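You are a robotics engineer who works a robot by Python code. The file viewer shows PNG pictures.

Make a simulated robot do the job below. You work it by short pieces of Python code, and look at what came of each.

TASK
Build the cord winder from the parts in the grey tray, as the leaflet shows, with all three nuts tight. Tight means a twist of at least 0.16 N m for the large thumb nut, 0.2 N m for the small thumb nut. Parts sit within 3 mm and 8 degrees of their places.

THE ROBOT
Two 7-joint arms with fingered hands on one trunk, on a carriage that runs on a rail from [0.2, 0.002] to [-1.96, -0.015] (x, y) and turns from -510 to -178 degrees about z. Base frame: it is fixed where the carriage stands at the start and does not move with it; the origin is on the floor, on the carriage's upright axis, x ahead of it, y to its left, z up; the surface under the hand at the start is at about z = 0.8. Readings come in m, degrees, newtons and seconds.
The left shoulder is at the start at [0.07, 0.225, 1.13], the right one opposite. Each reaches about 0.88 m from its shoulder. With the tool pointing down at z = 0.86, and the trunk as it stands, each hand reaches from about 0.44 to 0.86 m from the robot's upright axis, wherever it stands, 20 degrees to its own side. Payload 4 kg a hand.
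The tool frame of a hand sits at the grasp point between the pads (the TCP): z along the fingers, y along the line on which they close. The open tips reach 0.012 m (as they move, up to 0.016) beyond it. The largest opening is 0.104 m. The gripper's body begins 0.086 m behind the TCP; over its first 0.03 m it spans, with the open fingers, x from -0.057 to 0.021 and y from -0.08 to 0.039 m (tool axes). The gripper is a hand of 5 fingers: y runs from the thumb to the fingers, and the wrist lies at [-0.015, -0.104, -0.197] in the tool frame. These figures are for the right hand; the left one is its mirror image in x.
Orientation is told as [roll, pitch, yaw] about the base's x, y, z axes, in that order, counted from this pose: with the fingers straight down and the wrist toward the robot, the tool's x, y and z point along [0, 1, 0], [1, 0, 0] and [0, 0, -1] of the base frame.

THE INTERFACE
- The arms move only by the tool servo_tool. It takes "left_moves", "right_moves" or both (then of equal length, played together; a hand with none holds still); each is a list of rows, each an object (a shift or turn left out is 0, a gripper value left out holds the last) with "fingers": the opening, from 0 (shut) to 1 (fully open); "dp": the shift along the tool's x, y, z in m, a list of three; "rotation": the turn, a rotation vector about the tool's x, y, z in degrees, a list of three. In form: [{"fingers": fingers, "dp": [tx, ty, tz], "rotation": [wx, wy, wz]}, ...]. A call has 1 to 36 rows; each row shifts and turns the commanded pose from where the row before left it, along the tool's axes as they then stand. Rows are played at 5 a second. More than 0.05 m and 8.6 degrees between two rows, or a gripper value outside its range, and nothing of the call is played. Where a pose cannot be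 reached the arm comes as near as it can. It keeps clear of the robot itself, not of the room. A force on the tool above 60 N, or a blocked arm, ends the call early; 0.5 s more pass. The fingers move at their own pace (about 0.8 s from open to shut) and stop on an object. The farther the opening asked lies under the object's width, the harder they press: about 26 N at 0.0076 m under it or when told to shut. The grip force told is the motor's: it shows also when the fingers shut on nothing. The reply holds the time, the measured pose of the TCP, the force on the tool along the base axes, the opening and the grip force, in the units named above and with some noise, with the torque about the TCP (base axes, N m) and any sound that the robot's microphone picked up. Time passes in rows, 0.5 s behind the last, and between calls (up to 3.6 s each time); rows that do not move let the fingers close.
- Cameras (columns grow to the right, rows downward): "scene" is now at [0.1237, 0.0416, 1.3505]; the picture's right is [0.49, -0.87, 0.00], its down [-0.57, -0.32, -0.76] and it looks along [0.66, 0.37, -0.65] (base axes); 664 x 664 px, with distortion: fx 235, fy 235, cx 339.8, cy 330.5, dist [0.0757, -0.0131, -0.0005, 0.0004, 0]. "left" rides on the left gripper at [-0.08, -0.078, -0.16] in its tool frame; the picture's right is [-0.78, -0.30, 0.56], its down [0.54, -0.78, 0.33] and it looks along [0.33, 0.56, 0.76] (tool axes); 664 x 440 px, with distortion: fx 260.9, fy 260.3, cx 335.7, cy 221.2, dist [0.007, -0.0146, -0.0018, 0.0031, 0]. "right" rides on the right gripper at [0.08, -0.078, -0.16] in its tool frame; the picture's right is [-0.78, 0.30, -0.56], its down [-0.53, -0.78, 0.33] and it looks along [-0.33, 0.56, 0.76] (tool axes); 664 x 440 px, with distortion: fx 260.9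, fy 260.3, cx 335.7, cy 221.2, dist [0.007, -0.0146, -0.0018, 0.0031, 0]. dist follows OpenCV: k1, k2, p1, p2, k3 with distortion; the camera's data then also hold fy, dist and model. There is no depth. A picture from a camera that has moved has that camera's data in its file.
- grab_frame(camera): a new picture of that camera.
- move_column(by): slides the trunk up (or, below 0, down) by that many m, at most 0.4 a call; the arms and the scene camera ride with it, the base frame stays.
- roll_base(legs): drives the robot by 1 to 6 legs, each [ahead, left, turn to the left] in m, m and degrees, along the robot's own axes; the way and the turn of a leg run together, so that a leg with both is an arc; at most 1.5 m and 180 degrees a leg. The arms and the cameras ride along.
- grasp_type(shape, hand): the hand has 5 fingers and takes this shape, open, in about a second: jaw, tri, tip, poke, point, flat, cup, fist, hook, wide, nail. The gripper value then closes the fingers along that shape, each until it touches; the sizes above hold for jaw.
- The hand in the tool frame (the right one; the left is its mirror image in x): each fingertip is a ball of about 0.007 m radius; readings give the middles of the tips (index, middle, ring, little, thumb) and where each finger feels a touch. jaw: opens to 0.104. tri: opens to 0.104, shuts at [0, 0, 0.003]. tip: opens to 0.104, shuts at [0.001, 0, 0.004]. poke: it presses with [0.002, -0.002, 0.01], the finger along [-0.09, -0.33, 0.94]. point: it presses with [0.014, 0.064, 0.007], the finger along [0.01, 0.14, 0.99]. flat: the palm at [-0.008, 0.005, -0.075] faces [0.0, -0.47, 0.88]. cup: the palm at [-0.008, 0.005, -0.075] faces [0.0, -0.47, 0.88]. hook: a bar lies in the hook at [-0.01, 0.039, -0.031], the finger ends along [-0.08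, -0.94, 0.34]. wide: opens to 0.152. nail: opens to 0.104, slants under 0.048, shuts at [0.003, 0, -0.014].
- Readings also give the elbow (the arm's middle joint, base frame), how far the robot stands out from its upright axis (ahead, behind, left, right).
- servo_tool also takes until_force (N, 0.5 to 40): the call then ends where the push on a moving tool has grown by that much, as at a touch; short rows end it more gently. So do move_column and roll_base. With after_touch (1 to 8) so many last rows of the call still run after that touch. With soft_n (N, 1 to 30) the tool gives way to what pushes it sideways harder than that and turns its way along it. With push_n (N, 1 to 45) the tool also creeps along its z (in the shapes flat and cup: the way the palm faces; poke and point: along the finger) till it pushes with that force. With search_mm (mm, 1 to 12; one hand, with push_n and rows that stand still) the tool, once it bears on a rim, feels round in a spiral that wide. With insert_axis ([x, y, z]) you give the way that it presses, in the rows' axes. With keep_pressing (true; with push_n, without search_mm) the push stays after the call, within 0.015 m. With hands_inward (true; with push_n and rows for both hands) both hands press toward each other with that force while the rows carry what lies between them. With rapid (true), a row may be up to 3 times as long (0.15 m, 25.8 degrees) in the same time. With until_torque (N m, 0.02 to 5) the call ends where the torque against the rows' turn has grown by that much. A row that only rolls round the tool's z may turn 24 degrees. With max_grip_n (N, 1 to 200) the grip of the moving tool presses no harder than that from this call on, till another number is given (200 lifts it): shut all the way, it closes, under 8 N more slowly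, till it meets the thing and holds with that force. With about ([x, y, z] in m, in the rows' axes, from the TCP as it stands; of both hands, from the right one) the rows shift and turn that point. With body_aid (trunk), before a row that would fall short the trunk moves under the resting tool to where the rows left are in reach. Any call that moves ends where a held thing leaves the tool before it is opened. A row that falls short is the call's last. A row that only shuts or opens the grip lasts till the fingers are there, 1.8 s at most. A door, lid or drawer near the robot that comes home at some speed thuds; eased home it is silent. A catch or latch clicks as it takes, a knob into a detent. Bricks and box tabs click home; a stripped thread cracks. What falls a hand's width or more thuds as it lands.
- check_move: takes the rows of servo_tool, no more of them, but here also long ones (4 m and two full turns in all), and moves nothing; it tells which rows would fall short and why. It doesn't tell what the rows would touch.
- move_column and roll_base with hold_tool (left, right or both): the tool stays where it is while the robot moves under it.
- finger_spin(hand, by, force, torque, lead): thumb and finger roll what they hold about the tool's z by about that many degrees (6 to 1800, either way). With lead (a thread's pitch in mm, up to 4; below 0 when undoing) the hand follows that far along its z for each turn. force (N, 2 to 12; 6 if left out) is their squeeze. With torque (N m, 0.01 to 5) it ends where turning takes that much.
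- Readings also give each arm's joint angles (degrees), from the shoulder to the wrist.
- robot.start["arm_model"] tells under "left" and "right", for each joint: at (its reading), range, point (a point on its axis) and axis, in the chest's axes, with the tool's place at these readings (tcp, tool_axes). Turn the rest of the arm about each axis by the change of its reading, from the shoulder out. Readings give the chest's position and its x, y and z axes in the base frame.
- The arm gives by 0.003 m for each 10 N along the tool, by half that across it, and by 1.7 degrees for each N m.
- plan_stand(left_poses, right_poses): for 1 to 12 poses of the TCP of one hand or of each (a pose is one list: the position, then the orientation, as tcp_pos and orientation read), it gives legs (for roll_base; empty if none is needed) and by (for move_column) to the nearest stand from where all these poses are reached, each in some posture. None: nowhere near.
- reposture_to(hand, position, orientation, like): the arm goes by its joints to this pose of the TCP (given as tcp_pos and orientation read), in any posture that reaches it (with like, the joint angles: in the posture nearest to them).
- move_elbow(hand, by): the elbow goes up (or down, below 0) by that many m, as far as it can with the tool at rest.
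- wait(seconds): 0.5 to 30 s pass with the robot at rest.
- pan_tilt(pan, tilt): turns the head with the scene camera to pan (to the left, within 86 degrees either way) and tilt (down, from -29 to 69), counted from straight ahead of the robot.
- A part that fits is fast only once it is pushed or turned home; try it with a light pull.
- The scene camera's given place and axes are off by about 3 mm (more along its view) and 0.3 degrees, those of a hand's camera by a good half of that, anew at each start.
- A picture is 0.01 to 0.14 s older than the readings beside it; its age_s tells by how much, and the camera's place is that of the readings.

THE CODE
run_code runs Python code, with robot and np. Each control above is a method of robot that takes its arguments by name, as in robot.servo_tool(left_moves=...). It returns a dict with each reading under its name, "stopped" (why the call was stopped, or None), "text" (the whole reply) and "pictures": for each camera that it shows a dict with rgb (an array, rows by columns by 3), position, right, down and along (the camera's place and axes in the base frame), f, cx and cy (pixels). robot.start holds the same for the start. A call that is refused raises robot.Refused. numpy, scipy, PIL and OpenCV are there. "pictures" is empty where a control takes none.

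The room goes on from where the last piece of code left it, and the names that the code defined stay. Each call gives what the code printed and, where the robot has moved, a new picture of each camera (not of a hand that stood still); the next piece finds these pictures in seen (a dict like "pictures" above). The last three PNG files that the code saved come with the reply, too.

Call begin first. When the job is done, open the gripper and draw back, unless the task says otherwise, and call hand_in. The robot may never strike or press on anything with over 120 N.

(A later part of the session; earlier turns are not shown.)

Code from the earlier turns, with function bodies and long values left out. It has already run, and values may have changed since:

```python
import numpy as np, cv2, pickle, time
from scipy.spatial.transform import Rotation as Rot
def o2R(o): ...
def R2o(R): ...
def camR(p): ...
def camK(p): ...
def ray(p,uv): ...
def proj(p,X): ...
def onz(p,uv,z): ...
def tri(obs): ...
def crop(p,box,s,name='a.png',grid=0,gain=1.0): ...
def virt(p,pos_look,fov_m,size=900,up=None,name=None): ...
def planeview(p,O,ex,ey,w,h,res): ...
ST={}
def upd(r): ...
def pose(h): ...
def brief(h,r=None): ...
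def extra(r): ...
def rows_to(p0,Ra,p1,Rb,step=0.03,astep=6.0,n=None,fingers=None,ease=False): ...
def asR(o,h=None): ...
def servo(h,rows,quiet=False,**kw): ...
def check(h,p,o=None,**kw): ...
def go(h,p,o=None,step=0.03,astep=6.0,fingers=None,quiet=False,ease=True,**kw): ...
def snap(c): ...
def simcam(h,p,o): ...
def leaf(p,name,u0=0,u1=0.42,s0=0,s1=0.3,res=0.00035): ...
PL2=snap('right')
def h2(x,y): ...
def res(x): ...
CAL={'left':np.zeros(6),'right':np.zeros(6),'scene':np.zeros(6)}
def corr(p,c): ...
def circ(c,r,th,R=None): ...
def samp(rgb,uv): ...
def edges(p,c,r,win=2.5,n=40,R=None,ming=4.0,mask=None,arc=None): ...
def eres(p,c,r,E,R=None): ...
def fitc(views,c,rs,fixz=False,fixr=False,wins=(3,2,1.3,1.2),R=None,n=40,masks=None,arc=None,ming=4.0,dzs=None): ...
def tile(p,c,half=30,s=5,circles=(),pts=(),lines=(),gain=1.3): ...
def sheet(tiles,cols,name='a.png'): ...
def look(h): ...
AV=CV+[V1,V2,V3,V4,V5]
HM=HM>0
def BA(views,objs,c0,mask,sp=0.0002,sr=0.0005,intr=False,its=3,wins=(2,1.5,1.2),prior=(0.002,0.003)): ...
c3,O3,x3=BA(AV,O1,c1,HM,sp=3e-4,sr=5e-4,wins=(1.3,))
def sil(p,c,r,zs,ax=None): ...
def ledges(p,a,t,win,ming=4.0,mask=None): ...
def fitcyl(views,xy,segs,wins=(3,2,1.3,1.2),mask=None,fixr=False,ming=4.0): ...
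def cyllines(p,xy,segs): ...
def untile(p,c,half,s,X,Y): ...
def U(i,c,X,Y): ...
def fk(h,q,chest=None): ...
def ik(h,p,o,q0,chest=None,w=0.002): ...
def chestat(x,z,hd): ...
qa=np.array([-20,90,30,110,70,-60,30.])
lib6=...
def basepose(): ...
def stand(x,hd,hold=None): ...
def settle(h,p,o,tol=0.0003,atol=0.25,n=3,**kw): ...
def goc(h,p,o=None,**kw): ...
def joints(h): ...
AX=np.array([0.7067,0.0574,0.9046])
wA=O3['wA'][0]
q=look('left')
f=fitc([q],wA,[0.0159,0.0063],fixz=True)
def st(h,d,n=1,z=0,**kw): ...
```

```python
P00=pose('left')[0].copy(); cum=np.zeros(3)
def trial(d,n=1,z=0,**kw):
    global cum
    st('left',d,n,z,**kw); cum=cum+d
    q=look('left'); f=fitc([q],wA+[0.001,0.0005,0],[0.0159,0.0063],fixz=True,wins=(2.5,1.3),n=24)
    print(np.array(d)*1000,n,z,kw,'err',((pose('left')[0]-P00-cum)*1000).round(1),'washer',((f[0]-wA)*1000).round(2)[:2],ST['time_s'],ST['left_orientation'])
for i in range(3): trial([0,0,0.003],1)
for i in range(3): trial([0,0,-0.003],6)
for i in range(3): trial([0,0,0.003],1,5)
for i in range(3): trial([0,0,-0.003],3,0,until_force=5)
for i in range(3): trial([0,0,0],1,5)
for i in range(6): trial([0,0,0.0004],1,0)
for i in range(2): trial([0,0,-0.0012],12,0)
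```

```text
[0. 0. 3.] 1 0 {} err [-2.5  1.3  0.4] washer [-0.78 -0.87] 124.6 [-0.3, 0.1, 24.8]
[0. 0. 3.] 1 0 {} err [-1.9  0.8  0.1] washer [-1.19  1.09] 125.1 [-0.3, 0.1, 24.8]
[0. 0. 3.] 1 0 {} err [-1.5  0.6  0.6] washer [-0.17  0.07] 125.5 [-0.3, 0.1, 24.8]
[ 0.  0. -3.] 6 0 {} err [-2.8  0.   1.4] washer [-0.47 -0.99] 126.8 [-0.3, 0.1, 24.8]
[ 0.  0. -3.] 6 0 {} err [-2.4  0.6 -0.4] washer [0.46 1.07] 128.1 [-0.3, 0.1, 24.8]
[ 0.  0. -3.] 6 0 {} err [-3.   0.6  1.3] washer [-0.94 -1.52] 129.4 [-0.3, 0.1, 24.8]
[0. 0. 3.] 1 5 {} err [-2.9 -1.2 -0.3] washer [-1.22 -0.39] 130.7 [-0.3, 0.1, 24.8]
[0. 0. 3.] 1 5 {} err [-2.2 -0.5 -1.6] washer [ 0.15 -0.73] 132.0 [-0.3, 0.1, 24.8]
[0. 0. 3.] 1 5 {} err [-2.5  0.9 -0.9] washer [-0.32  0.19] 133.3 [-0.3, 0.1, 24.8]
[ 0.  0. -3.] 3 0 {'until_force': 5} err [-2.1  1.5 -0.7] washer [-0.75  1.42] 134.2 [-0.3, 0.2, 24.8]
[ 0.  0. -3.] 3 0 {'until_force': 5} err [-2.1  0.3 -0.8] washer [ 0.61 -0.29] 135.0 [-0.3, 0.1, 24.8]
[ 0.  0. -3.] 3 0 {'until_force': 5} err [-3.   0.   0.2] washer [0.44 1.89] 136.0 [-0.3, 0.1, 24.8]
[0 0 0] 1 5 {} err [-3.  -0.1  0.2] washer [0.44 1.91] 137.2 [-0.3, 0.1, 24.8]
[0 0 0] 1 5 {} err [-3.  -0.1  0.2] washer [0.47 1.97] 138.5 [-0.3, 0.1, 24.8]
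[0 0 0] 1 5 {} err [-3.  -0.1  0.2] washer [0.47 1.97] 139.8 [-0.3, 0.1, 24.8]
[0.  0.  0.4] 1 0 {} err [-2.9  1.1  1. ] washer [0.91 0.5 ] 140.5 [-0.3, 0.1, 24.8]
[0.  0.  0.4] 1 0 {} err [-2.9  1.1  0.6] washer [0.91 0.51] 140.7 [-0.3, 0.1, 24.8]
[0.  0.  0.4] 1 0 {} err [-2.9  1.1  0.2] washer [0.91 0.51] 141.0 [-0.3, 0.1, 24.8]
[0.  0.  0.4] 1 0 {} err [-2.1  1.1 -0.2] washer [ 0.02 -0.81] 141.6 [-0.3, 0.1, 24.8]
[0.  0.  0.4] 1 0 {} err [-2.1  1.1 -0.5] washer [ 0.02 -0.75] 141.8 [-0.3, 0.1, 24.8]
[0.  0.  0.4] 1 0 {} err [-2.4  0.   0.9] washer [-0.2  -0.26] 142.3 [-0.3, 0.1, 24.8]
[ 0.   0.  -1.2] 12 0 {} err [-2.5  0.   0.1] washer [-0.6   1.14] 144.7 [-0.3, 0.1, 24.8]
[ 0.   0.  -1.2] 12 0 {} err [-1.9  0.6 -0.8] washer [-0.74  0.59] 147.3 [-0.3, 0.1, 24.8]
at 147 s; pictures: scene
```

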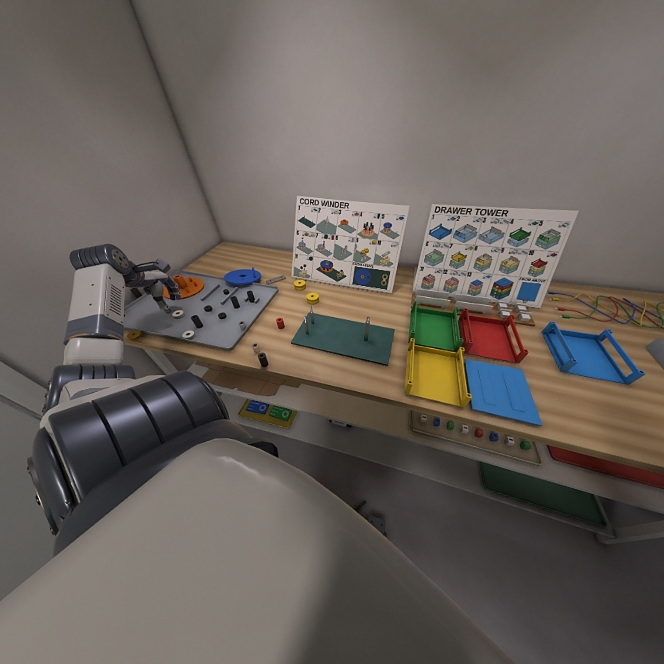

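```python
def trial(d,n=1,z=0,**kw):
    global cum
    st('left',d,n,z,**kw); cum=cum+d
    e0=pose('left')[0]-P00-cum
    r=robot.grab_frame(camera='left'); p=r['pictures']['left']
    q=corr(p,CAL['left']); R=pose('left')[1]
    e1=p['position']-R@np.array([-0.08,-0.0777,-0.1598])-P00-cum
    q['position']=q['position']-e1
    f=fitc([q],wA+[0.003,0.0,0],[0.0159,0.0063],fixz=True,wins=(3.5,2,1.3),n=24)
    print(np.array(d)*1000,n,z,kw,'err',(e0*1000).round(1),(e1*1000).round(1),'washer',((f[0]-wA)*1000).round(2)[:2],(f[1]*1000).round(2),ST['time_s'],[k for k in r if 'tcp' in k])
for i in range(3): trial([0,0,0.003],1)
for i in range(3): trial([0,0,-0.003],6)
for i in range(4): trial([0.0003,0,0],1)
for i in range(4): trial([0,-0.0003,0],1,2)
for i in range(2): trial([-0.0006,0.0006,0],1,2)
for i in range(2): trial([0,0,0.01],2,2)
for i in range(2): trial([0,0,-0.01],2,2)
```

```text
[0. 0. 3.] 1 0 {} err [-1.6  0.2 -0.8] [-2.5  0.  -0.3] washer [ 2.64 -0.17] [15.85  6.35] 147.8 []
[0. 0. 3.] 1 0 {} err [-2.8  1.   0. ] [-3.5  0.6  0.9] washer [ 2.57 -0.18] [15.85  6.34] 148.3 []
[0. 0. 3.] 1 0 {} err [-1.4  1.8  0.6] [-2.8  1.4  1.8] washer [ 2.91 -1.4 ] [15.85  6.28] 148.8 []
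[ 0.  0. -3.] 6 0 {} err [-2.8  0.9 -0.7] [-2.1  1.5  0.9] washer [ 3.03 -0.96] [15.86  6.28] 150.2 []
[ 0.  0. -3.] 6 0 {} err [-2.8  1.2  0.4] [-2.9  1.   0.9] washer [ 3.02 -1.1 ] [15.79  6.29] 151.5 []
[ 0.  0. -3.] 6 0 {} err [-3.   1.1 -2. ] [-2.3  0.7  0. ] washer [ 2.45 -0.27] [15.85  6.31] 153.0 []
[0.3 0.  0. ] 1 0 {} err [-3.2  1.1 -1.9] [-2.6  0.7  0.1] washer [ 2.63 -0.33] [15.82  6.33] 153.3 []
[0.3 0.  0. ] 1 0 {} err [-3.4  1.1 -1.8] [-2.8  0.7  0.2] washer [ 2.86 -0.37] [15.82  6.33] 153.6 []
[0.3 0.  0. ] 1 0 {} err [-3.7  1.1 -1.8] [-3.1  0.6  0.3] washer [ 3.14 -0.35] [15.82  6.34] 153.9 []
[0.3 0.  0. ] 1 0 {} err [-3.   1.5  0.6] [-2.7  0.9  0.6] washer [ 2.42 -0.74] [15.83  6.34] 154.4 []
[ 0.  -0.3  0. ] 1 2 {} err [-3.   1.7  0.7] [-2.7  1.1  0.7] washer [ 2.34 -1.  ] [15.81  6.33] 155.0 []
[ 0.  -0.3  0. ] 1 2 {} err [-3.   2.   0.6] [-2.8  1.4  0.7] washer [ 2.41 -1.26] [15.82  6.33] 155.7 []
[ 0.  -0.3  0. ] 1 2 {} err [-3.   2.3  0.6] [-2.8  1.7  0.7] washer [ 2.41 -1.56] [15.83  6.33] 156.4 []
[ 0.  -0.3  0. ] 1 2 {} err [-1.8  1.6  0.3] [-2.1  1.2  0.5] washer [ 2.29 -0.4 ] [15.85  6.31] 157.1 []
[-0.6  0.6  0. ] 1 2 {} err [-1.3  1.1  0.2] [-1.5  0.6  0.4] washer [1.76 0.18] [15.85  6.33] 157.8 []
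[-0.6  0.6  0. ] 1 2 {} err [-2.1 -0.3  1. ] [-2.1  0.8  0.8] washer [ 2.25 -0.59] [15.82  6.33] 158.5 []
[ 0.  0. 10.] 2 2 {} err [-3.8  3.   0.8] [-2.6  1.8  1.3] washer [ 2.58 -2.  ] [15.77  6.28] 159.4 []
[ 0.  0. 10.] 2 2 {} err [-3.3  0.7 -0.1] [-2.8  1.   0.6] washer [ 2.38 -1.3 ] [15.84  6.32] 160.3 []
[  0.   0. -10.] 2 2 {} err [-2.5  1.1 -0.6] [-3.8  1.6  1.5] washer [ 3.14 -0.91] [15.85  6.33] 161.2 []
[  0.   0. -10.] 2 2 {} err [-1.9  1.  -0.9] [-3.5  1.8  0.8] washer [ 2.87 -1.83] [15.8  6.3] 162.1 []
at 162 s; pictures: scene
```

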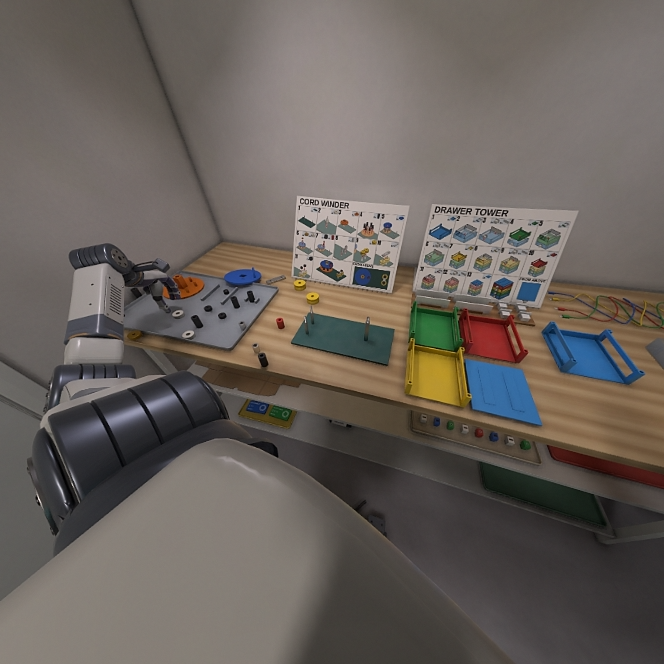

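```python
lib7 = r'''
CMD={}; VAR={}
def mpose(h): return np.array(ST[h+'_tcp_pos'],float), o2R(ST[h+'_orientation'])
def resync(h): CMD[h]=mpose(h); VAR[h]=[1.0,1.0]
def pose(h):
    if h not in CMD: resync(h)
    return CMD[h][0].copy(),CMD[h][1].copy()
def servo(h,rows,quiet=False,**kw):
    P,R=pose(h); P0,R0_=P.copy(),R.copy()
    ab=np.array(kw.get('about',[0,0,0]),float)
    for w in rows:
        A=P+R@ab+R@np.array(w.get('dp',[0,0,0]),float); R=R@Rot.from_rotvec(np.radians(w.get('rotation',[0,0,0]))).as_matrix(); P=A-R@ab
    r=upd(robot.servo_tool(**{h+'_moves':rows},**kw)); Pm,Rm=mpose(h)
    dr=Rot.from_matrix(R.T@Rm).as_rotvec()
    load=np.linalg.norm(r[h+'_ft_force'])>3.5
    if r['stopped'] or any(k in kw for k in('push_n','soft_n','search_mm')) or 'out of reach' in r['text'] or (not load and (np.linalg.norm(Pm-P)>0.004 or np.degrees(np.linalg.norm(dr))>1.2)): resync(h)
    else:
        v=VAR[h]; d=np.linalg.norm(P-P0); a=np.degrees(np.linalg.norm(Rot.from_matrix(R0_.T@R).as_rotvec()))
        if d>0.0012 and not load:
            v[0]+=0.01+2*d; k=v[0]/(v[0]+1); P=P+k*(Pm-P); v[0]*=1-k
        if a>0.5 and not load:
            v[1]+=0.02+a*0.005; k=v[1]/(v[1]+1); R=R@Rot.from_rotvec(k*dr).as_matrix(); v[1]*=1-k
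        CMD[h]=(P,R)
    if not quiet: brief(h); extra(r)
    return r
def extra(r):
    known=('time_s','left_','right_','trunk travel','robot x','stands out','chest ','head pan','left joints allow','right joints allow')
    for l in r['text'].split('\n'):
        if not l.startswith(known) or 'touch' in l: print('  >',l)
_stand=stand
def stand(x,hd,hold=None):
    r=_stand(x,hd,hold); resync('left'); resync('right'); return r
MNT={}
def toolcam(h,p):
    q=dict(p); t,M=MNT[h]; q['position']=t; q['right'],q['down'],q['along']=M.T; return corr(q,CAL[h])
def place(qt,P,R):
    q=dict(qt); q['position']=P+R@qt['position']; q['right'],q['down'],q['along']=(R@camR(qt)).T; return q
def look(h,k=0.35):
    p=snap(h)
    if h=='scene' or h not in MNT: return corr(p,CAL[h])
    t,M=MNT[h]; Rp=camR(p)@M.T; Pp=np.array(p['position'])-Rp@t
    P,R=pose(h)
    if np.linalg.norm(Pp-P)>0.0035: k=1
    P=P+k*(Pp-P); R=R@Rot.from_rotvec(max(k,0.6)*Rot.from_matrix(R.T@Rp).as_rotvec()).as_matrix()
    qt=toolcam(h,p); q=place(qt,P,R); q['tcp'],q['Rt'],q['tool']=P,R,qt
    return q
def shape(h,s):
    return upd(robot.grasp_type(shape=s,hand=h))
def fing(h,gap,n=1,**kw):
    return servo(h,[{'fingers':float(np.clip(gap/0.104,0,1))}]*n,**kw)
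def fmean(h,s=0.6):
    r=upd(robot.wait(seconds=s)); return np.array(r[h+'_mean force'])
'''
open('lib7.py','w').write(lib7); exec(lib7)
resync('left'); Ts=[];Ms=[];dd=[]
for i in range(20):
    s_=1 if i%2==0 else -1
    servo('left',[{'dp':[0.002*s_,0,-0.002*s_],'rotation':[0,0,2.0*s_]},{}],quiet=True)
    p=snap('left'); P,R=mpose('left'); Ts.append(R.T@(p['position']-P)); Ms.append(R.T@camR(p))
    dd.append(np.r_[(P-pose('left')[0])*1000,np.degrees(Rot.from_matrix(pose('left')[1].T@R).as_rotvec())])
Ts=np.array(Ts); Mm=Rot.from_matrix(np.array(Ms)).mean()
print(Ts.mean(0),Ts.std(0)); print(Mm.as_matrix().T, np.degrees((Mm.inv()*Rot.from_matrix(np.array(Ms))).as_rotvec()).std(0)); print(np.array(dd).std(0))
MNT['left']=(Ts.mean(0),Mm.as_matrix())
Sx=np.diag([-1,1,1.]); M=Mm.as_matrix(); MNT['right']=(Sx@Ts.mean(0),np.c_[-Sx@M[:,0],Sx@M[:,1],Sx@M[:,2]]); print(MNT['right'])
```

```text
[-0.0799 -0.0778 -0.1606] [0.0007 0.0008 0.0009]
[[-0.7762 -0.2963  0.5565]
 [ 0.5348 -0.7768  0.3324]
 [ 0.3339  0.5557  0.7614]] [0.0706 0.0732 0.0798]
[0.5756 0.5471 0.5881 0.0493 0.0603 0.0652]
(array([ 0.0799, -0.0778, -0.1606]), array([[-0.7762, -0.5348, -0.3339],
       [ 0.2963, -0.7768,  0.5557],
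       [-0.5565,  0.3324,  0.7614]]))
at 173 s; pictures: scene
```

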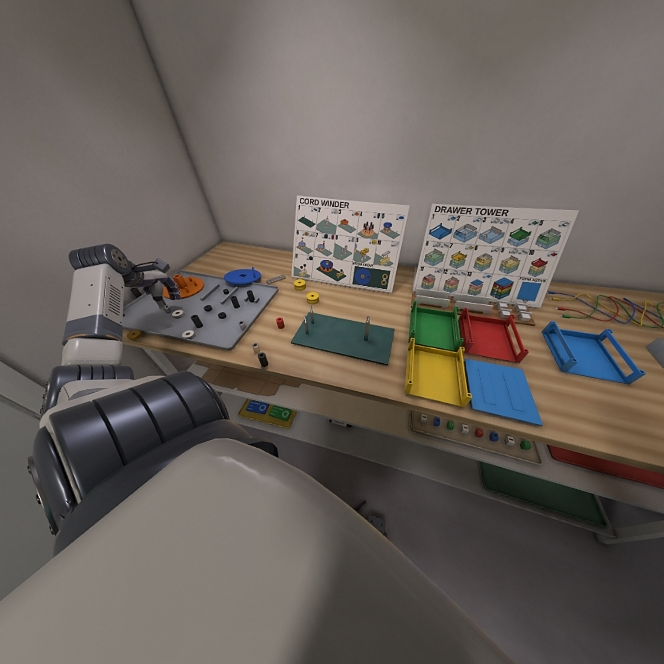

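```python
MNT['left']=(np.array([-0.08,-0.0778,-0.1603]),MNT['left'][1]); MNT['right']=(np.array([0.08,-0.0778,-0.1603]),MNT['right'][1])
h='left'; o=[0,0,25]
q=look(h); f=fitc([q],wA,[0.0159,0.0063],fixz=True); print(f)
c=f[0]; R=o2R(o); tgt=c-R@np.array([0,0.001,0])
go(h,[tgt[0],tgt[1],0.825],o,step=0.015)
q=look(h); f=fitc([q],c,[0.0159,0.0063],fixz=True); print(f); c=(c+f[0])/2; tgt=c-R@np.array([0,0.001,0])
r=go(h,[tgt[0],tgt[1],0.810],o,step=0.001,ease=False,until_force=2.5)
print(r['text']); print(fmean(h))
q=look(h); sheet([tile(q,c,70,6,[(c,r) for r in f[1]])],1)
```

```text
(array([0.6585, 0.6889, 0.8146]), array([0.0159, 0.0063]), 0.04, 83)
L t 174.6 pos [0.6577, 0.6881, 0.8252] ori [0.2, 0.3, 24.8] F [-0.3, 0.3, 0.3] T [-0.04, -0.01, -0.03] gap 0.0502 grip 0.0 stop: None
(array([0.6578, 0.6886, 0.8146]), array([0.0159, 0.0064]), 0.05, 83)
L t 178.0 pos [0.6577, 0.6889, 0.817] ori [0.2, 0.2, 25.2] F [-0.5, -0.2, 1.3] T [-0.01, -0.02, 0.0] gap 0.0513 grip 0.1 stop: stopped in row 15 (left hand): the force on the tool changed by as much as was asked; the commanded pose now lies on the row's line, as far along as the tool got
  > left_touch: [-, [0.0112, 0.0315, 0.0119], -, -, -]
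  > stopped in row 15 (left hand): the force on the tool changed by as much as was asked; the commanded pose now lies on the row's line, as far along as the tool got
time_s: 178.0
left_tcp_pos: [0.6577, 0.6889, 0.817]
left_orientation: [0.2, 0.2, 25.2]
left_ft_force: [-0.5, -0.2, 1.3]
left_ft_torque: [-0.01, -0.02, 0.0]
left_finger_gap: 0.0513
left_finger_force: 0.1
left_shape: tri
left_fingertips: [[-0.0083, 0.0335, 0.0043], [0.0083, 0.0333, 0.0042], [0.0254, -0.0066, -0.0554], [0.0358, -0.0078, -0.062], [-0.0002, -0.0343, 0.0037]]
left_touch: [-, [0.0112, 0.0315, 0.0119], -, -, -]
left_joint angles: [-19.7, 54.7, 64.8, 61.0, 47.4, -66.6, -11.8]
left_elbow: [0.3148, 0.4594, 0.9566]
right_tcp_pos: [0.357, -0.4371, 1.0312]
right_orientation: [-0.1, 0.0, -14.8]
right_ft_force: [0.3, -0.4, 0.2]
right_ft_torque: [0.0, -0.01, 0.0]
right_finger_gap: 0.0163
right_finger_force: 0.0
right_shape: jaw
right_fingertips: [[0.0064, 0.0146, 0.0041], [-0.0106, 0.0146, 0.0032], [-0.0277, 0.0148, 0.0], [-0.0437, 0.0167, -0.0124], [-0.0005, -0.0159, 0.0034]]
right_joint angles: [108.8, 81.6, -88.6, 134.2, -99.6, 75.7, -135.0]
right_elbow: [-0.0257, -0.5619, 1.1526]
left joints allow a turn about the tool's z of: [40.0, -110.0]
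trunk travel left (down, up): [-0.627, 0.313]
robot x, y, heading: [0.0824, -0.0025, -24.6]
stands out: [0.489, 2.103, 0.927, 1.073]
chest position: [0.0828, 0.0018, 1.1314]
chest axes: [[0.9092, -0.4163, 0.0001], [0.4163, 0.9092, 0.0002], [-0.0001, -0.0001, 1.0]]
head pan, tilt: [40.0, 44.9]
stopped in row 15 (left hand): the force on the tool changed by as much as was asked; the commanded pose now lies on the row's line, as far along as the tool got
[-0.44 -0.42  0.66]
at 179 s; pictures: scene, left, a.png
```

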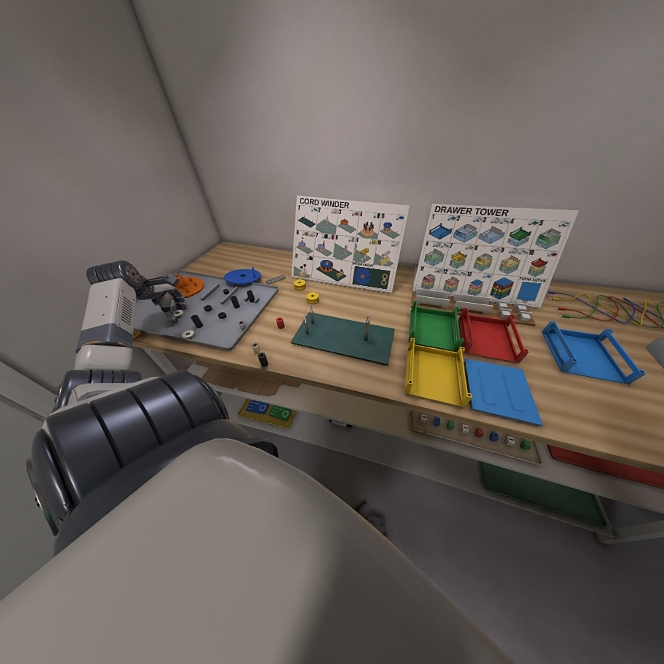

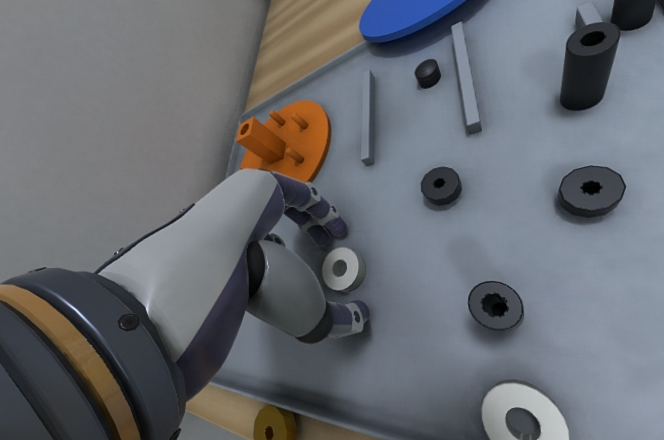

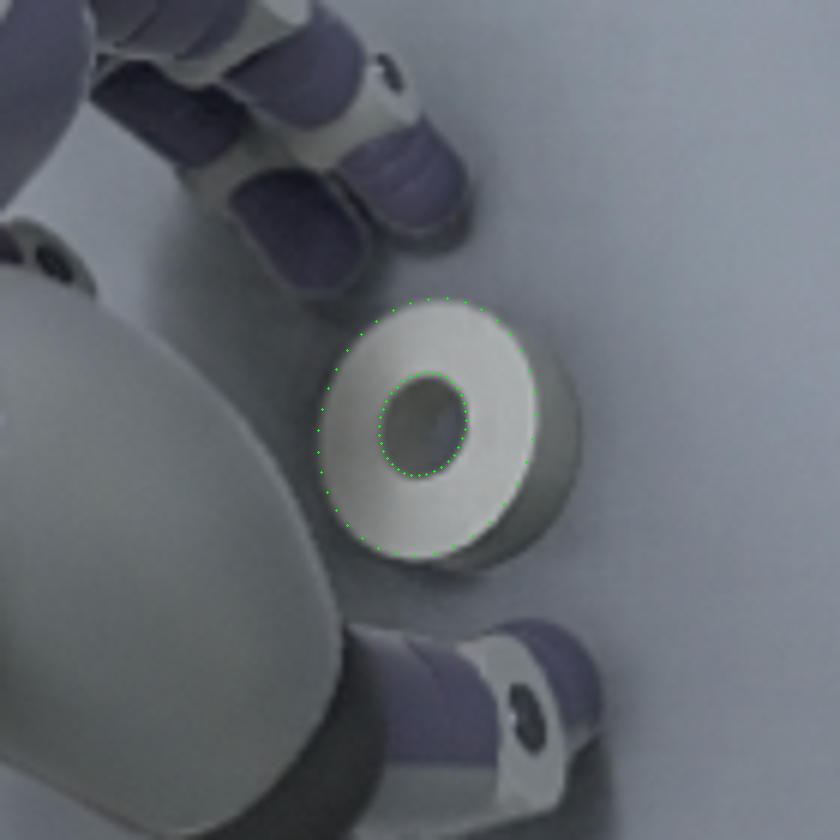

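```python
r=fing(h,0.0,1,max_grip_n=10); print(r['left_fingertips'],r.get('left_touch'))
r=servo(h,[{}]*2); 
P,R=pose(h); q0=look(h); f0=fitc([q0],c,[0.0159,0.0063],fixz=True); print('before lift',R.T@(f0[0]-P),f0)
go(h,P+[0,0,0.03],step=0.008)
q=look(h); ct=q0['Rt'].T@(f0[0]-q0['tcp'])
ft=fitc([q['tool']],ct,[0.01585,0.00632],fixr=True); print('tool frame',ft)
ft2=fitc([q['tool']],ct,[0.01585,0.00632],fixz=True); print('tool frame',ft2)
sheet([tile(q0['tool'],ct,50,6,[(ct,r) for r in f[1]]),tile(q['tool'],ct,50,6,[(ft[0],r) for r in f[1]])],2)
```

```text
L t 179.8 pos [0.658, 0.6889, 0.8173] ori [0.2, 0.2, 25.2] F [0.2, 0.9, 1.8] T [0.01, -0.03, -0.02] gap 0.0236 grip 2.0 stop: None
  > left_touch: [[-0.0089, 0.016, 0.0062], [0.0062, 0.0135, 0.0048], -, -, [-0.0003, -0.0171, 0.0033]]
[[-0.0093, 0.0187, 0.0033], [0.0079, 0.0189, 0.0043], [0.0254, -0.0066, -0.0554], [0.0358, -0.0078, -0.062], [-0.0003, -0.022, 0.0034]] [[-0.0089, 0.016, 0.0062], [0.0062, 0.0135, 0.0048], None, None, [-0.0003, -0.0171, 0.0033]]
L t 180.7 pos [0.6579, 0.6889, 0.8171] ori [0.2, 0.2, 25.2] F [-0.1, -0.6, 0.9] T [-0.01, -0.06, 0.0] gap 0.0235 grip 8.5 stop: None
  > left_touch: [[-0.0072, 0.0139, 0.0049], [0.0063, 0.0143, 0.0034], -, -, [-0.0004, -0.0146, 0.003]]
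before lift [-0.0006  0.0012  0.0024] (array([0.659 , 0.6889, 0.8146]), array([0.0159, 0.0064]), 0.06, 81)
L t 182.5 pos [0.6586, 0.6889, 0.8447] ori [0.2, 0.3, 25.2] F [0.6, 0.1, 1.0] T [0.0, -0.01, 0.02] gap 0.0236 grip 10.0 stop: None
  > left_touch: [[-0.0061, 0.0137, 0.004], [0.0063, 0.0143, 0.0039], -, -, [-0.0014, -0.0163, 0.0022]]
tool frame (array([-0.0002,  0.001 ,  0.002 ]), array([0.0159, 0.0063]), 0.1, 81)
tool frame (array([-0.0001,  0.001 ,  0.002 ]), array([0.0159, 0.0063]), 0.09, 81)
at 183 s; pictures: scene, left, a.png
```

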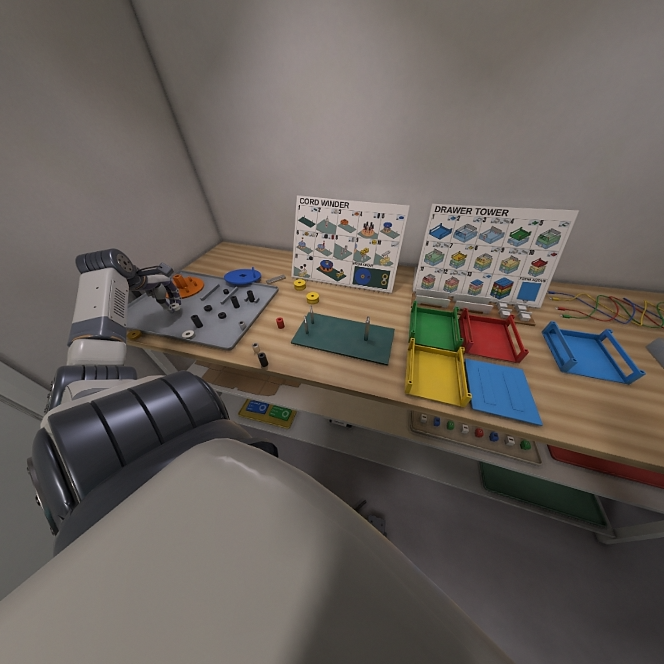

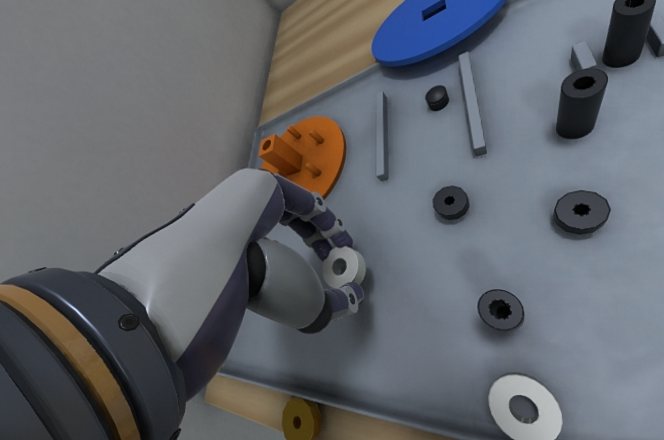

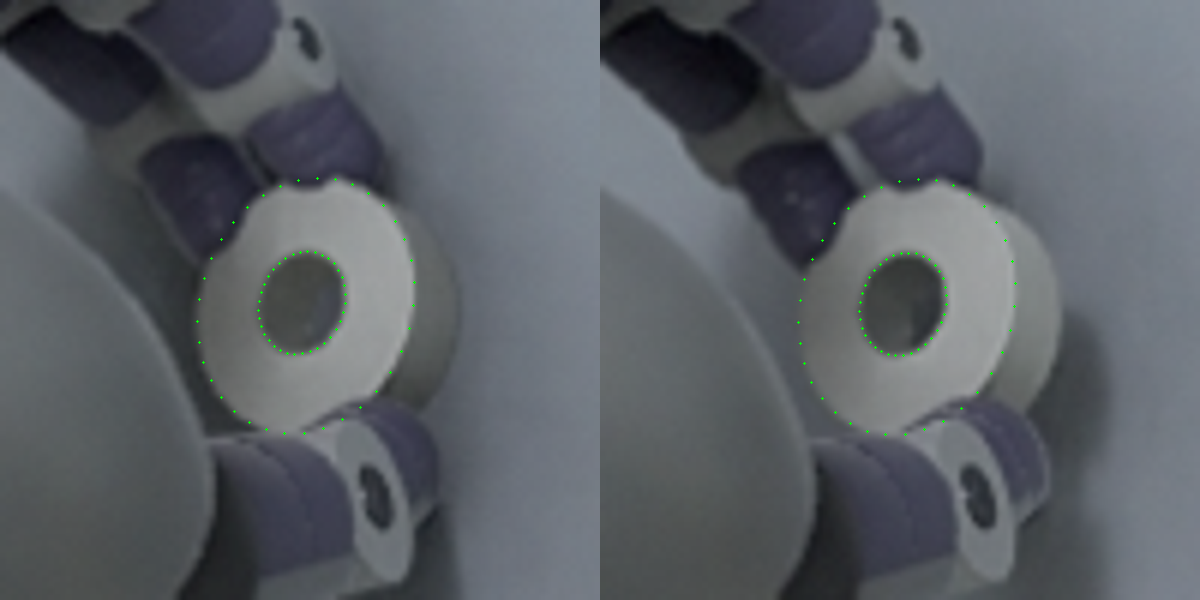

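```python
P,R=pose(h)
go(h,P+[0,0,0.12],step=0.02,quiet=True)
goc(h,[0.66,0.40,0.98],[0,0,0],quiet=True); joints(h)
goc(h,[0.70,0.09,0.96],[0,0,-40]); joints(h)
AVW=[]
for P,o in (([0.69,0.085,0.95],[0,0,-15]),([0.70,0.085,0.95],[0,0,-40]),([0.715,0.085,0.95],[0,0,-70]),([0.707,0.057,0.945],[0,0,-40])):
    t=check(h,P,o).split('\n')[0]
    if not t.startswith('every'): print(P,o,t); continue
    go(h,P,o,step=0.02,quiet=True); joints(h); servo(h,[{}],quiet=True); AVW.append(look(h))
B=fitcyl(AVW,AX,[(0.0058,0.825,0.880)]); print(B)
for q in AVW: print(fitcyl([q],B[0],[(0.0058,0.825,0.880)]))
cc=np.r_[B[0],AX[2]]
sheet([tile(q,cc-[0,0,0.03],55,4.5,circles=[(cc,0.004),(np.r_[B[0],0.812],0.0058),(np.r_[B[0],0.888],0.0058)],lines=cyllines(q,B[0],[(B[1][0],0.812,0.888)])) for q in AVW],2)
```

```text
j [-20.9, 57.0, 60.4, 113.3, 59.0, -95.7, 12.5] elbow [0.3175, 0.4668, 0.9715] out [0.489, 2.103, 0.668, 1.073]
L t 191.0 pos [0.6979, 0.0892, 0.9566] ori [0.0, 0.3, -40.2] F [-0.5, -0.3, -0.5] T [-0.01, 0.0, 0.01] gap 0.0235 grip 10.0 stop: None
  > left_touch: [[-0.0068, 0.0126, 0.0033], [0.0086, 0.0138, 0.0043], -, -, [0.0001, -0.0155, 0.003]]
   j [-31.0, 114.5, 21.7, 115.1, 86.9, -37.2, 29.1] elbow [0.45, 0.4208, 1.2507] out [0.581, 2.103, 0.61, 1.073]
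   j [-32.9, 120.0, 23.1, 121.6, 66.0, -48.8, 74.4] elbow [0.4623, 0.3923, 1.2738] out [0.572, 2.103, 0.596, 1.073]
   j [-31.9, 116.3, 20.6, 115.0, 85.6, -34.5, 31.4] elbow [0.4562, 0.414, 1.2581] out [0.584, 2.103, 0.606, 1.073]
   j [-46.9, 112.6, 37.1, 100.7, 121.9, -41.8, -31.2] elbow [0.4719, 0.4088, 1.2242] out [0.6, 2.103, 0.609, 1.073]
   j [-35.2, 125.9, 19.1, 112.9, 86.1, -27.4, 37.6] elbow [0.4724, 0.3683, 1.2929] out [0.603, 2.103, 0.577, 1.073]
(array([0.7085, 0.0573]), array([0.0059]), 0.19, 82)
(array([0.7086, 0.0568]), array([0.0059]), 0.06, 23)
(array([0.7085, 0.0574]), array([0.0059]), 0.04, 23)
(array([0.7083, 0.0571]), array([0.006]), 0.04, 22)
(array([0.7084, 0.0576]), array([0.0058]), 0.02, 23)
at 201 s; pictures: scene, left, a.png
```

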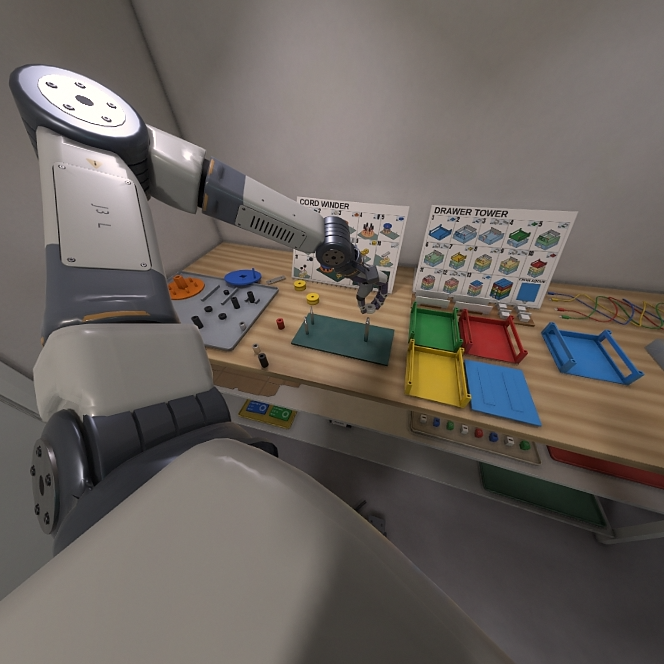

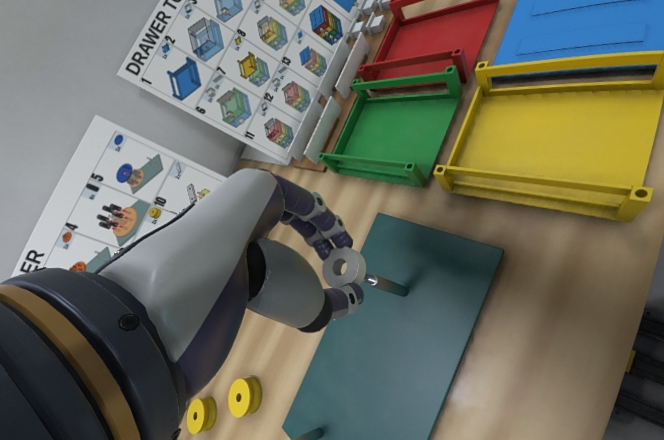

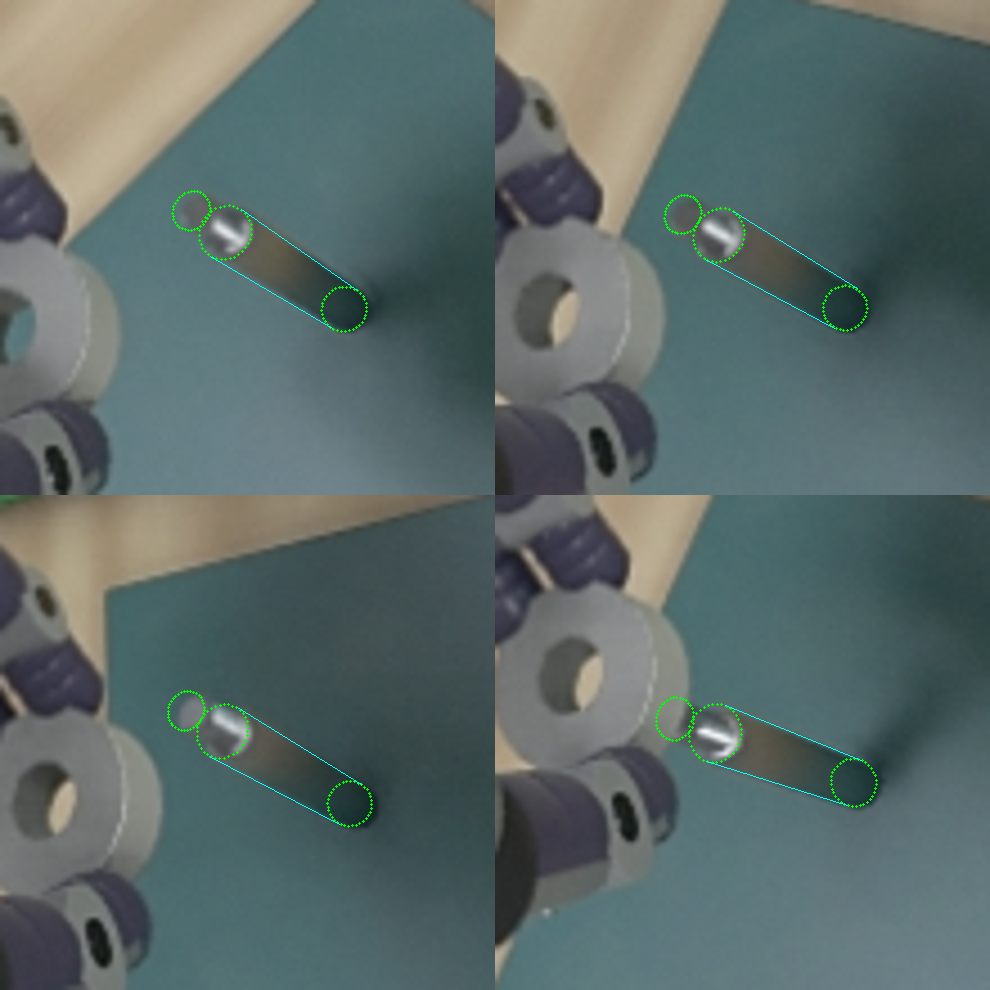

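```python
AX=np.array([0.7080,0.0573,0.9046]); o=[0,0,-40]; R=o2R(o)
ft=fitc([AVW[-1]['tool']],ft[0],[0.01585,0.00632],fixz=True); print(ft)
off=R@np.r_[ft[0][:2],0]
T=AX-off
go(h,[T[0],T[1],0.922],o,step=0.01)
r=go(h,[T[0],T[1],0.908],o,step=0.002,ease=False,until_force=3)
q1=look(h)
if not r['stopped']:
    r=go(h,[T[0],T[1],0.885],o,step=0.0015,ease=False,until_force=3)
print(fmean(h)); q2=look(h)
sheet([tile(q['tool'],ft[0],50,6,[(ft[0],r) for r in f[1]]) for q in (q1,q2)],2)
```

```text
(array([-0.0003,  0.0006,  0.002 ]), array([0.016 , 0.0063]), 0.09, 80)
L t 202.3 pos [0.7059, 0.059, 0.9221] ori [0.1, -0.2, -40.3] F [-0.1, 0.1, 0.3] T [0.0, 0.01, -0.03] gap 0.0226 grip 9.6 stop: None
  > left_touch: [[-0.0069, 0.0125, 0.0048], [0.0059, 0.0137, 0.0039], -, -, [-0.001, -0.0158, 0.0026]]
L t 204.3 pos [0.7074, 0.0573, 0.9084] ori [0.1, -0.2, -40.3] F [0.7, 0.1, -0.5] T [-0.01, 0.03, -0.03] gap 0.0226 grip 10.3 stop: None
  > left_touch: [[-0.007, 0.0131, 0.0045], [0.0062, 0.0151, 0.0041], -, -, [-0.0012, -0.0157, 0.0033]]
L t 207.8 pos [0.7072, 0.058, 0.8858] ori [0.1, -0.2, -40.3] F [0.1, 0.2, -0.4] T [0.02, -0.02, -0.02] gap 0.0227 grip 10.1 stop: None
  > left_touch: [[-0.0067, 0.0132, 0.0043], [0.0066, 0.0144, 0.0051], -, -, [0.0004, -0.0161, 0.0024]]
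[ 0.12  0.43 -0.12]
at 208 s; pictures: scene, left, a.png
```

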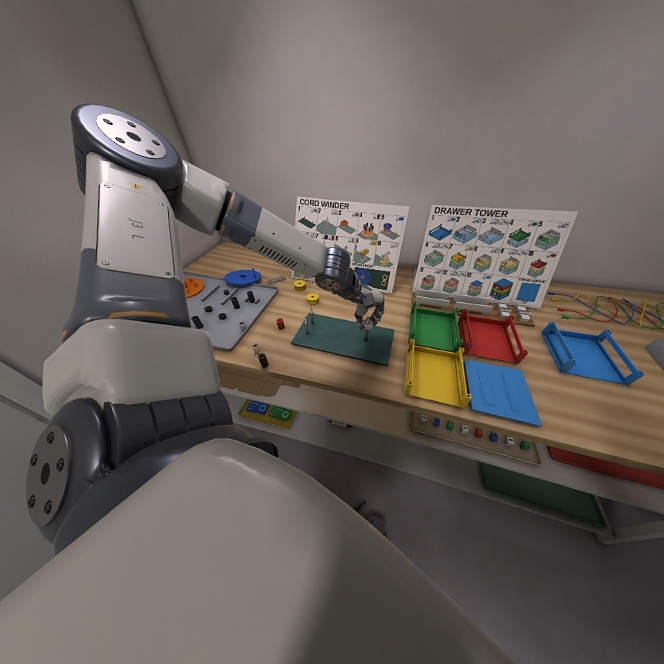

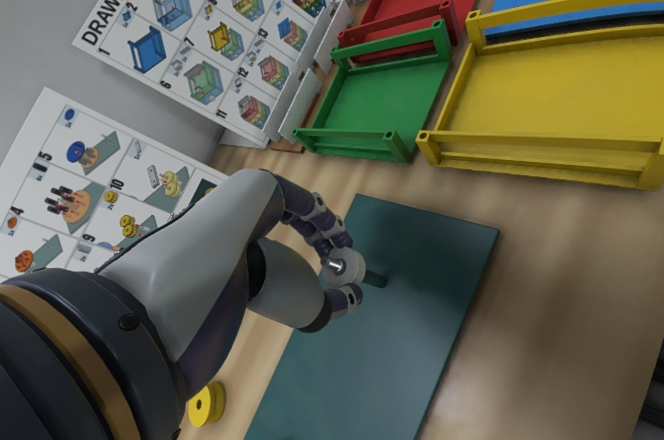

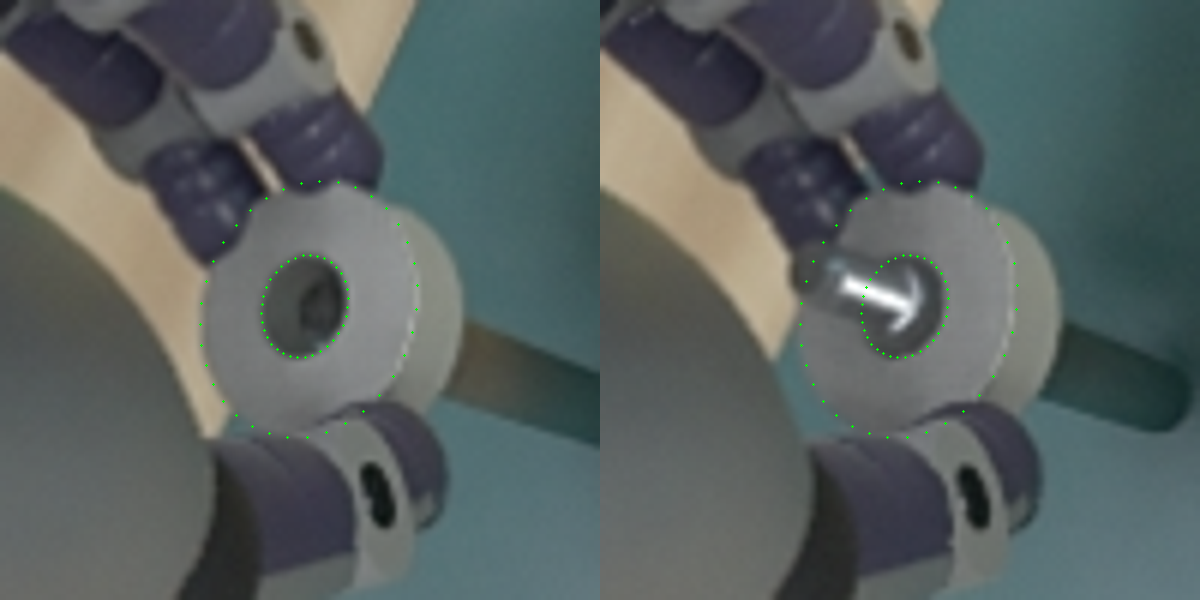

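```python
r=go(h,[T[0],T[1],0.836],o,step=0.003,ease=False,until_force=2.5)
q1=look(h)
fing(h,0.042,2)
P,R=pose(h); q2=look(h)
go(h,[P[0],P[1],0.945],o,step=0.012)
q3=look(h)
fw=fitc([q3],[AX[0],AX[1],0.821],[0.01585],fixr=True); print(fw)
sheet([tile(q,np.r_[AX[:2],0.84],60,4) for q in (q1,q2,q3)],3)
```

```text
L t 212.2 pos [0.7073, 0.0563, 0.8352] ori [0.2, -0.2, -40.3] F [0.1, 0.5, -0.6] T [0.01, 0.0, 0.0] gap 0.023 grip 10.2 stop: None
  > left_touch: [[-0.0062, 0.014, 0.0042], [0.0082, 0.0138, 0.003], -, -, [-0.0005, -0.0152, 0.0037]]
L t 213.9 pos [0.7072, 0.0564, 0.8354] ori [0.1, -0.2, -40.3] F [0.0, 0.2, -1.1] T [-0.02, -0.01, 0.03] gap 0.0418 grip 0.1 stop: None
L t 216.9 pos [0.7069, 0.0583, 0.9444] ori [0.2, -0.2, -40.3] F [-1.4, -0.3, -0.1] T [0.04, -0.01, -0.01] gap 0.0415 grip 0.1 stop: None
(array([0.7078, 0.0563, 0.8202]), array([0.0158]), 0.05, 37)
at 217 s; pictures: scene, left, a.png
```

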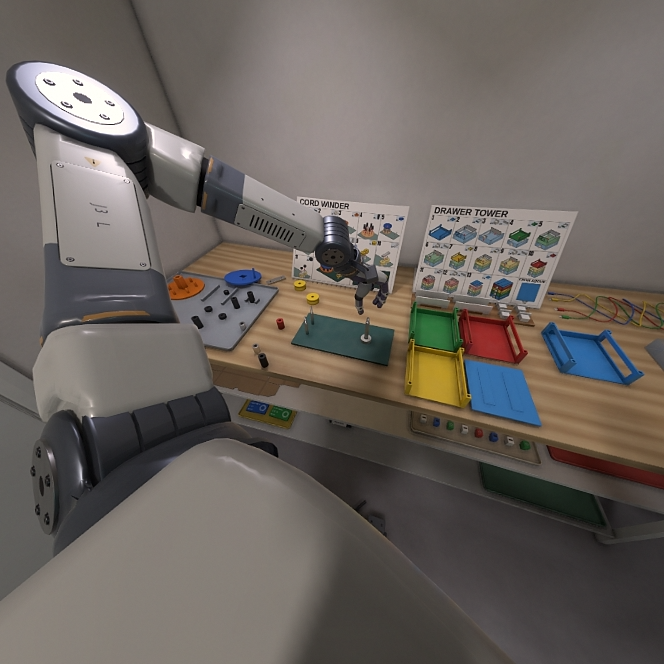

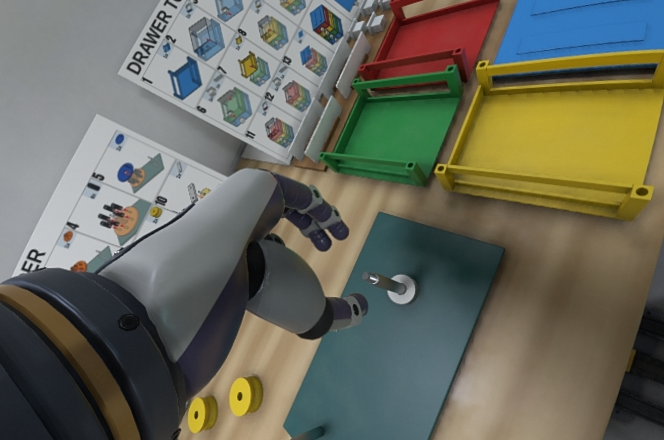

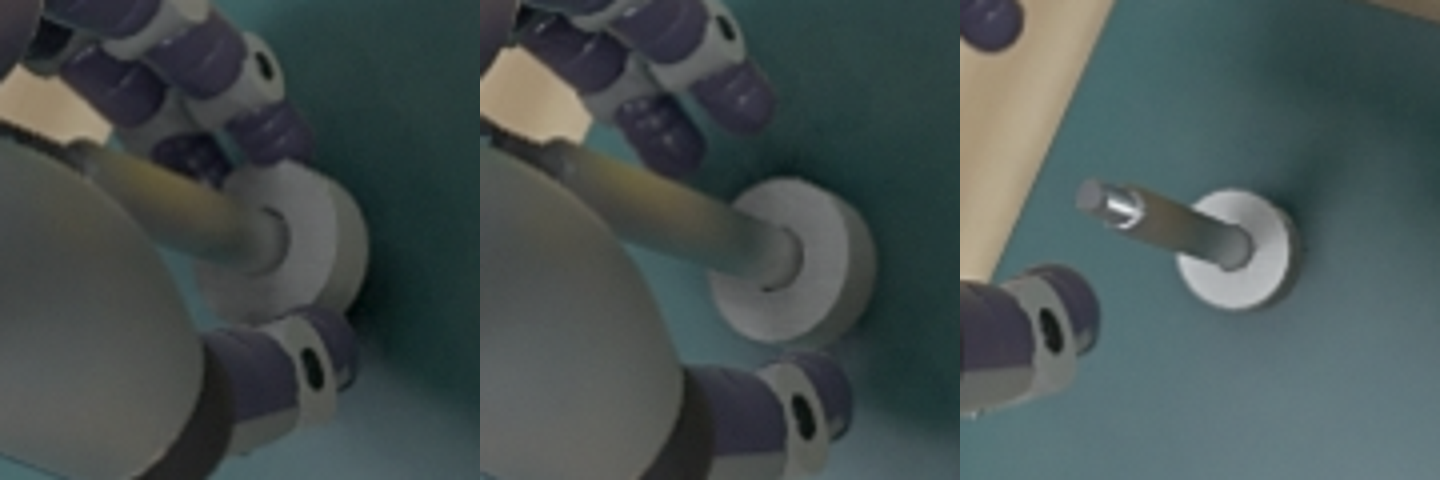

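```python
Q=[corr(p,CAL['left']) for p in AV]
def topview(p,c,z,half=0.075,res=0.0003):
    # up = +x, left = +y
    return planeview(p,[c[0]+half,c[1]+half,z],[0,-1,0],[-1,0,0],2*half+1e-6,2*half+1e-6,res)
fl=fitc([Q[7],Q[8],Q[3]],[0.7972,0.786,0.811],[0.069],masks=[HM]*3,wins=(5,3,2,1.2),n=60); print(fl)
hb=fitc([Q[7],Q[8],Q[3]],[0.7972,0.786,0.856],[0.0063],wins=(3,2,1.2)); print(hb)
sheet([topview(Q[7],fl[0],fl[0][2]),topview(Q[8],fl[0],fl[0][2]),topview(Q[7],fl[0],hb[0][2],0.025,0.0001),topview(Q[8],fl[0],hb[0][2],0.025,0.0001)],2,'a.png')
leaf(PL2,'b.png',0.245,0.33,0.18,0.275,0.0001)
```

```text
(array([0.7967, 0.7859, 0.8073]), array([0.0701]), 0.15, 181)
(array([0.7966, 0.7859, 0.8542]), array([0.0065]), 0.14, 122)
at 217 s; pictures: a.png, b.png
```

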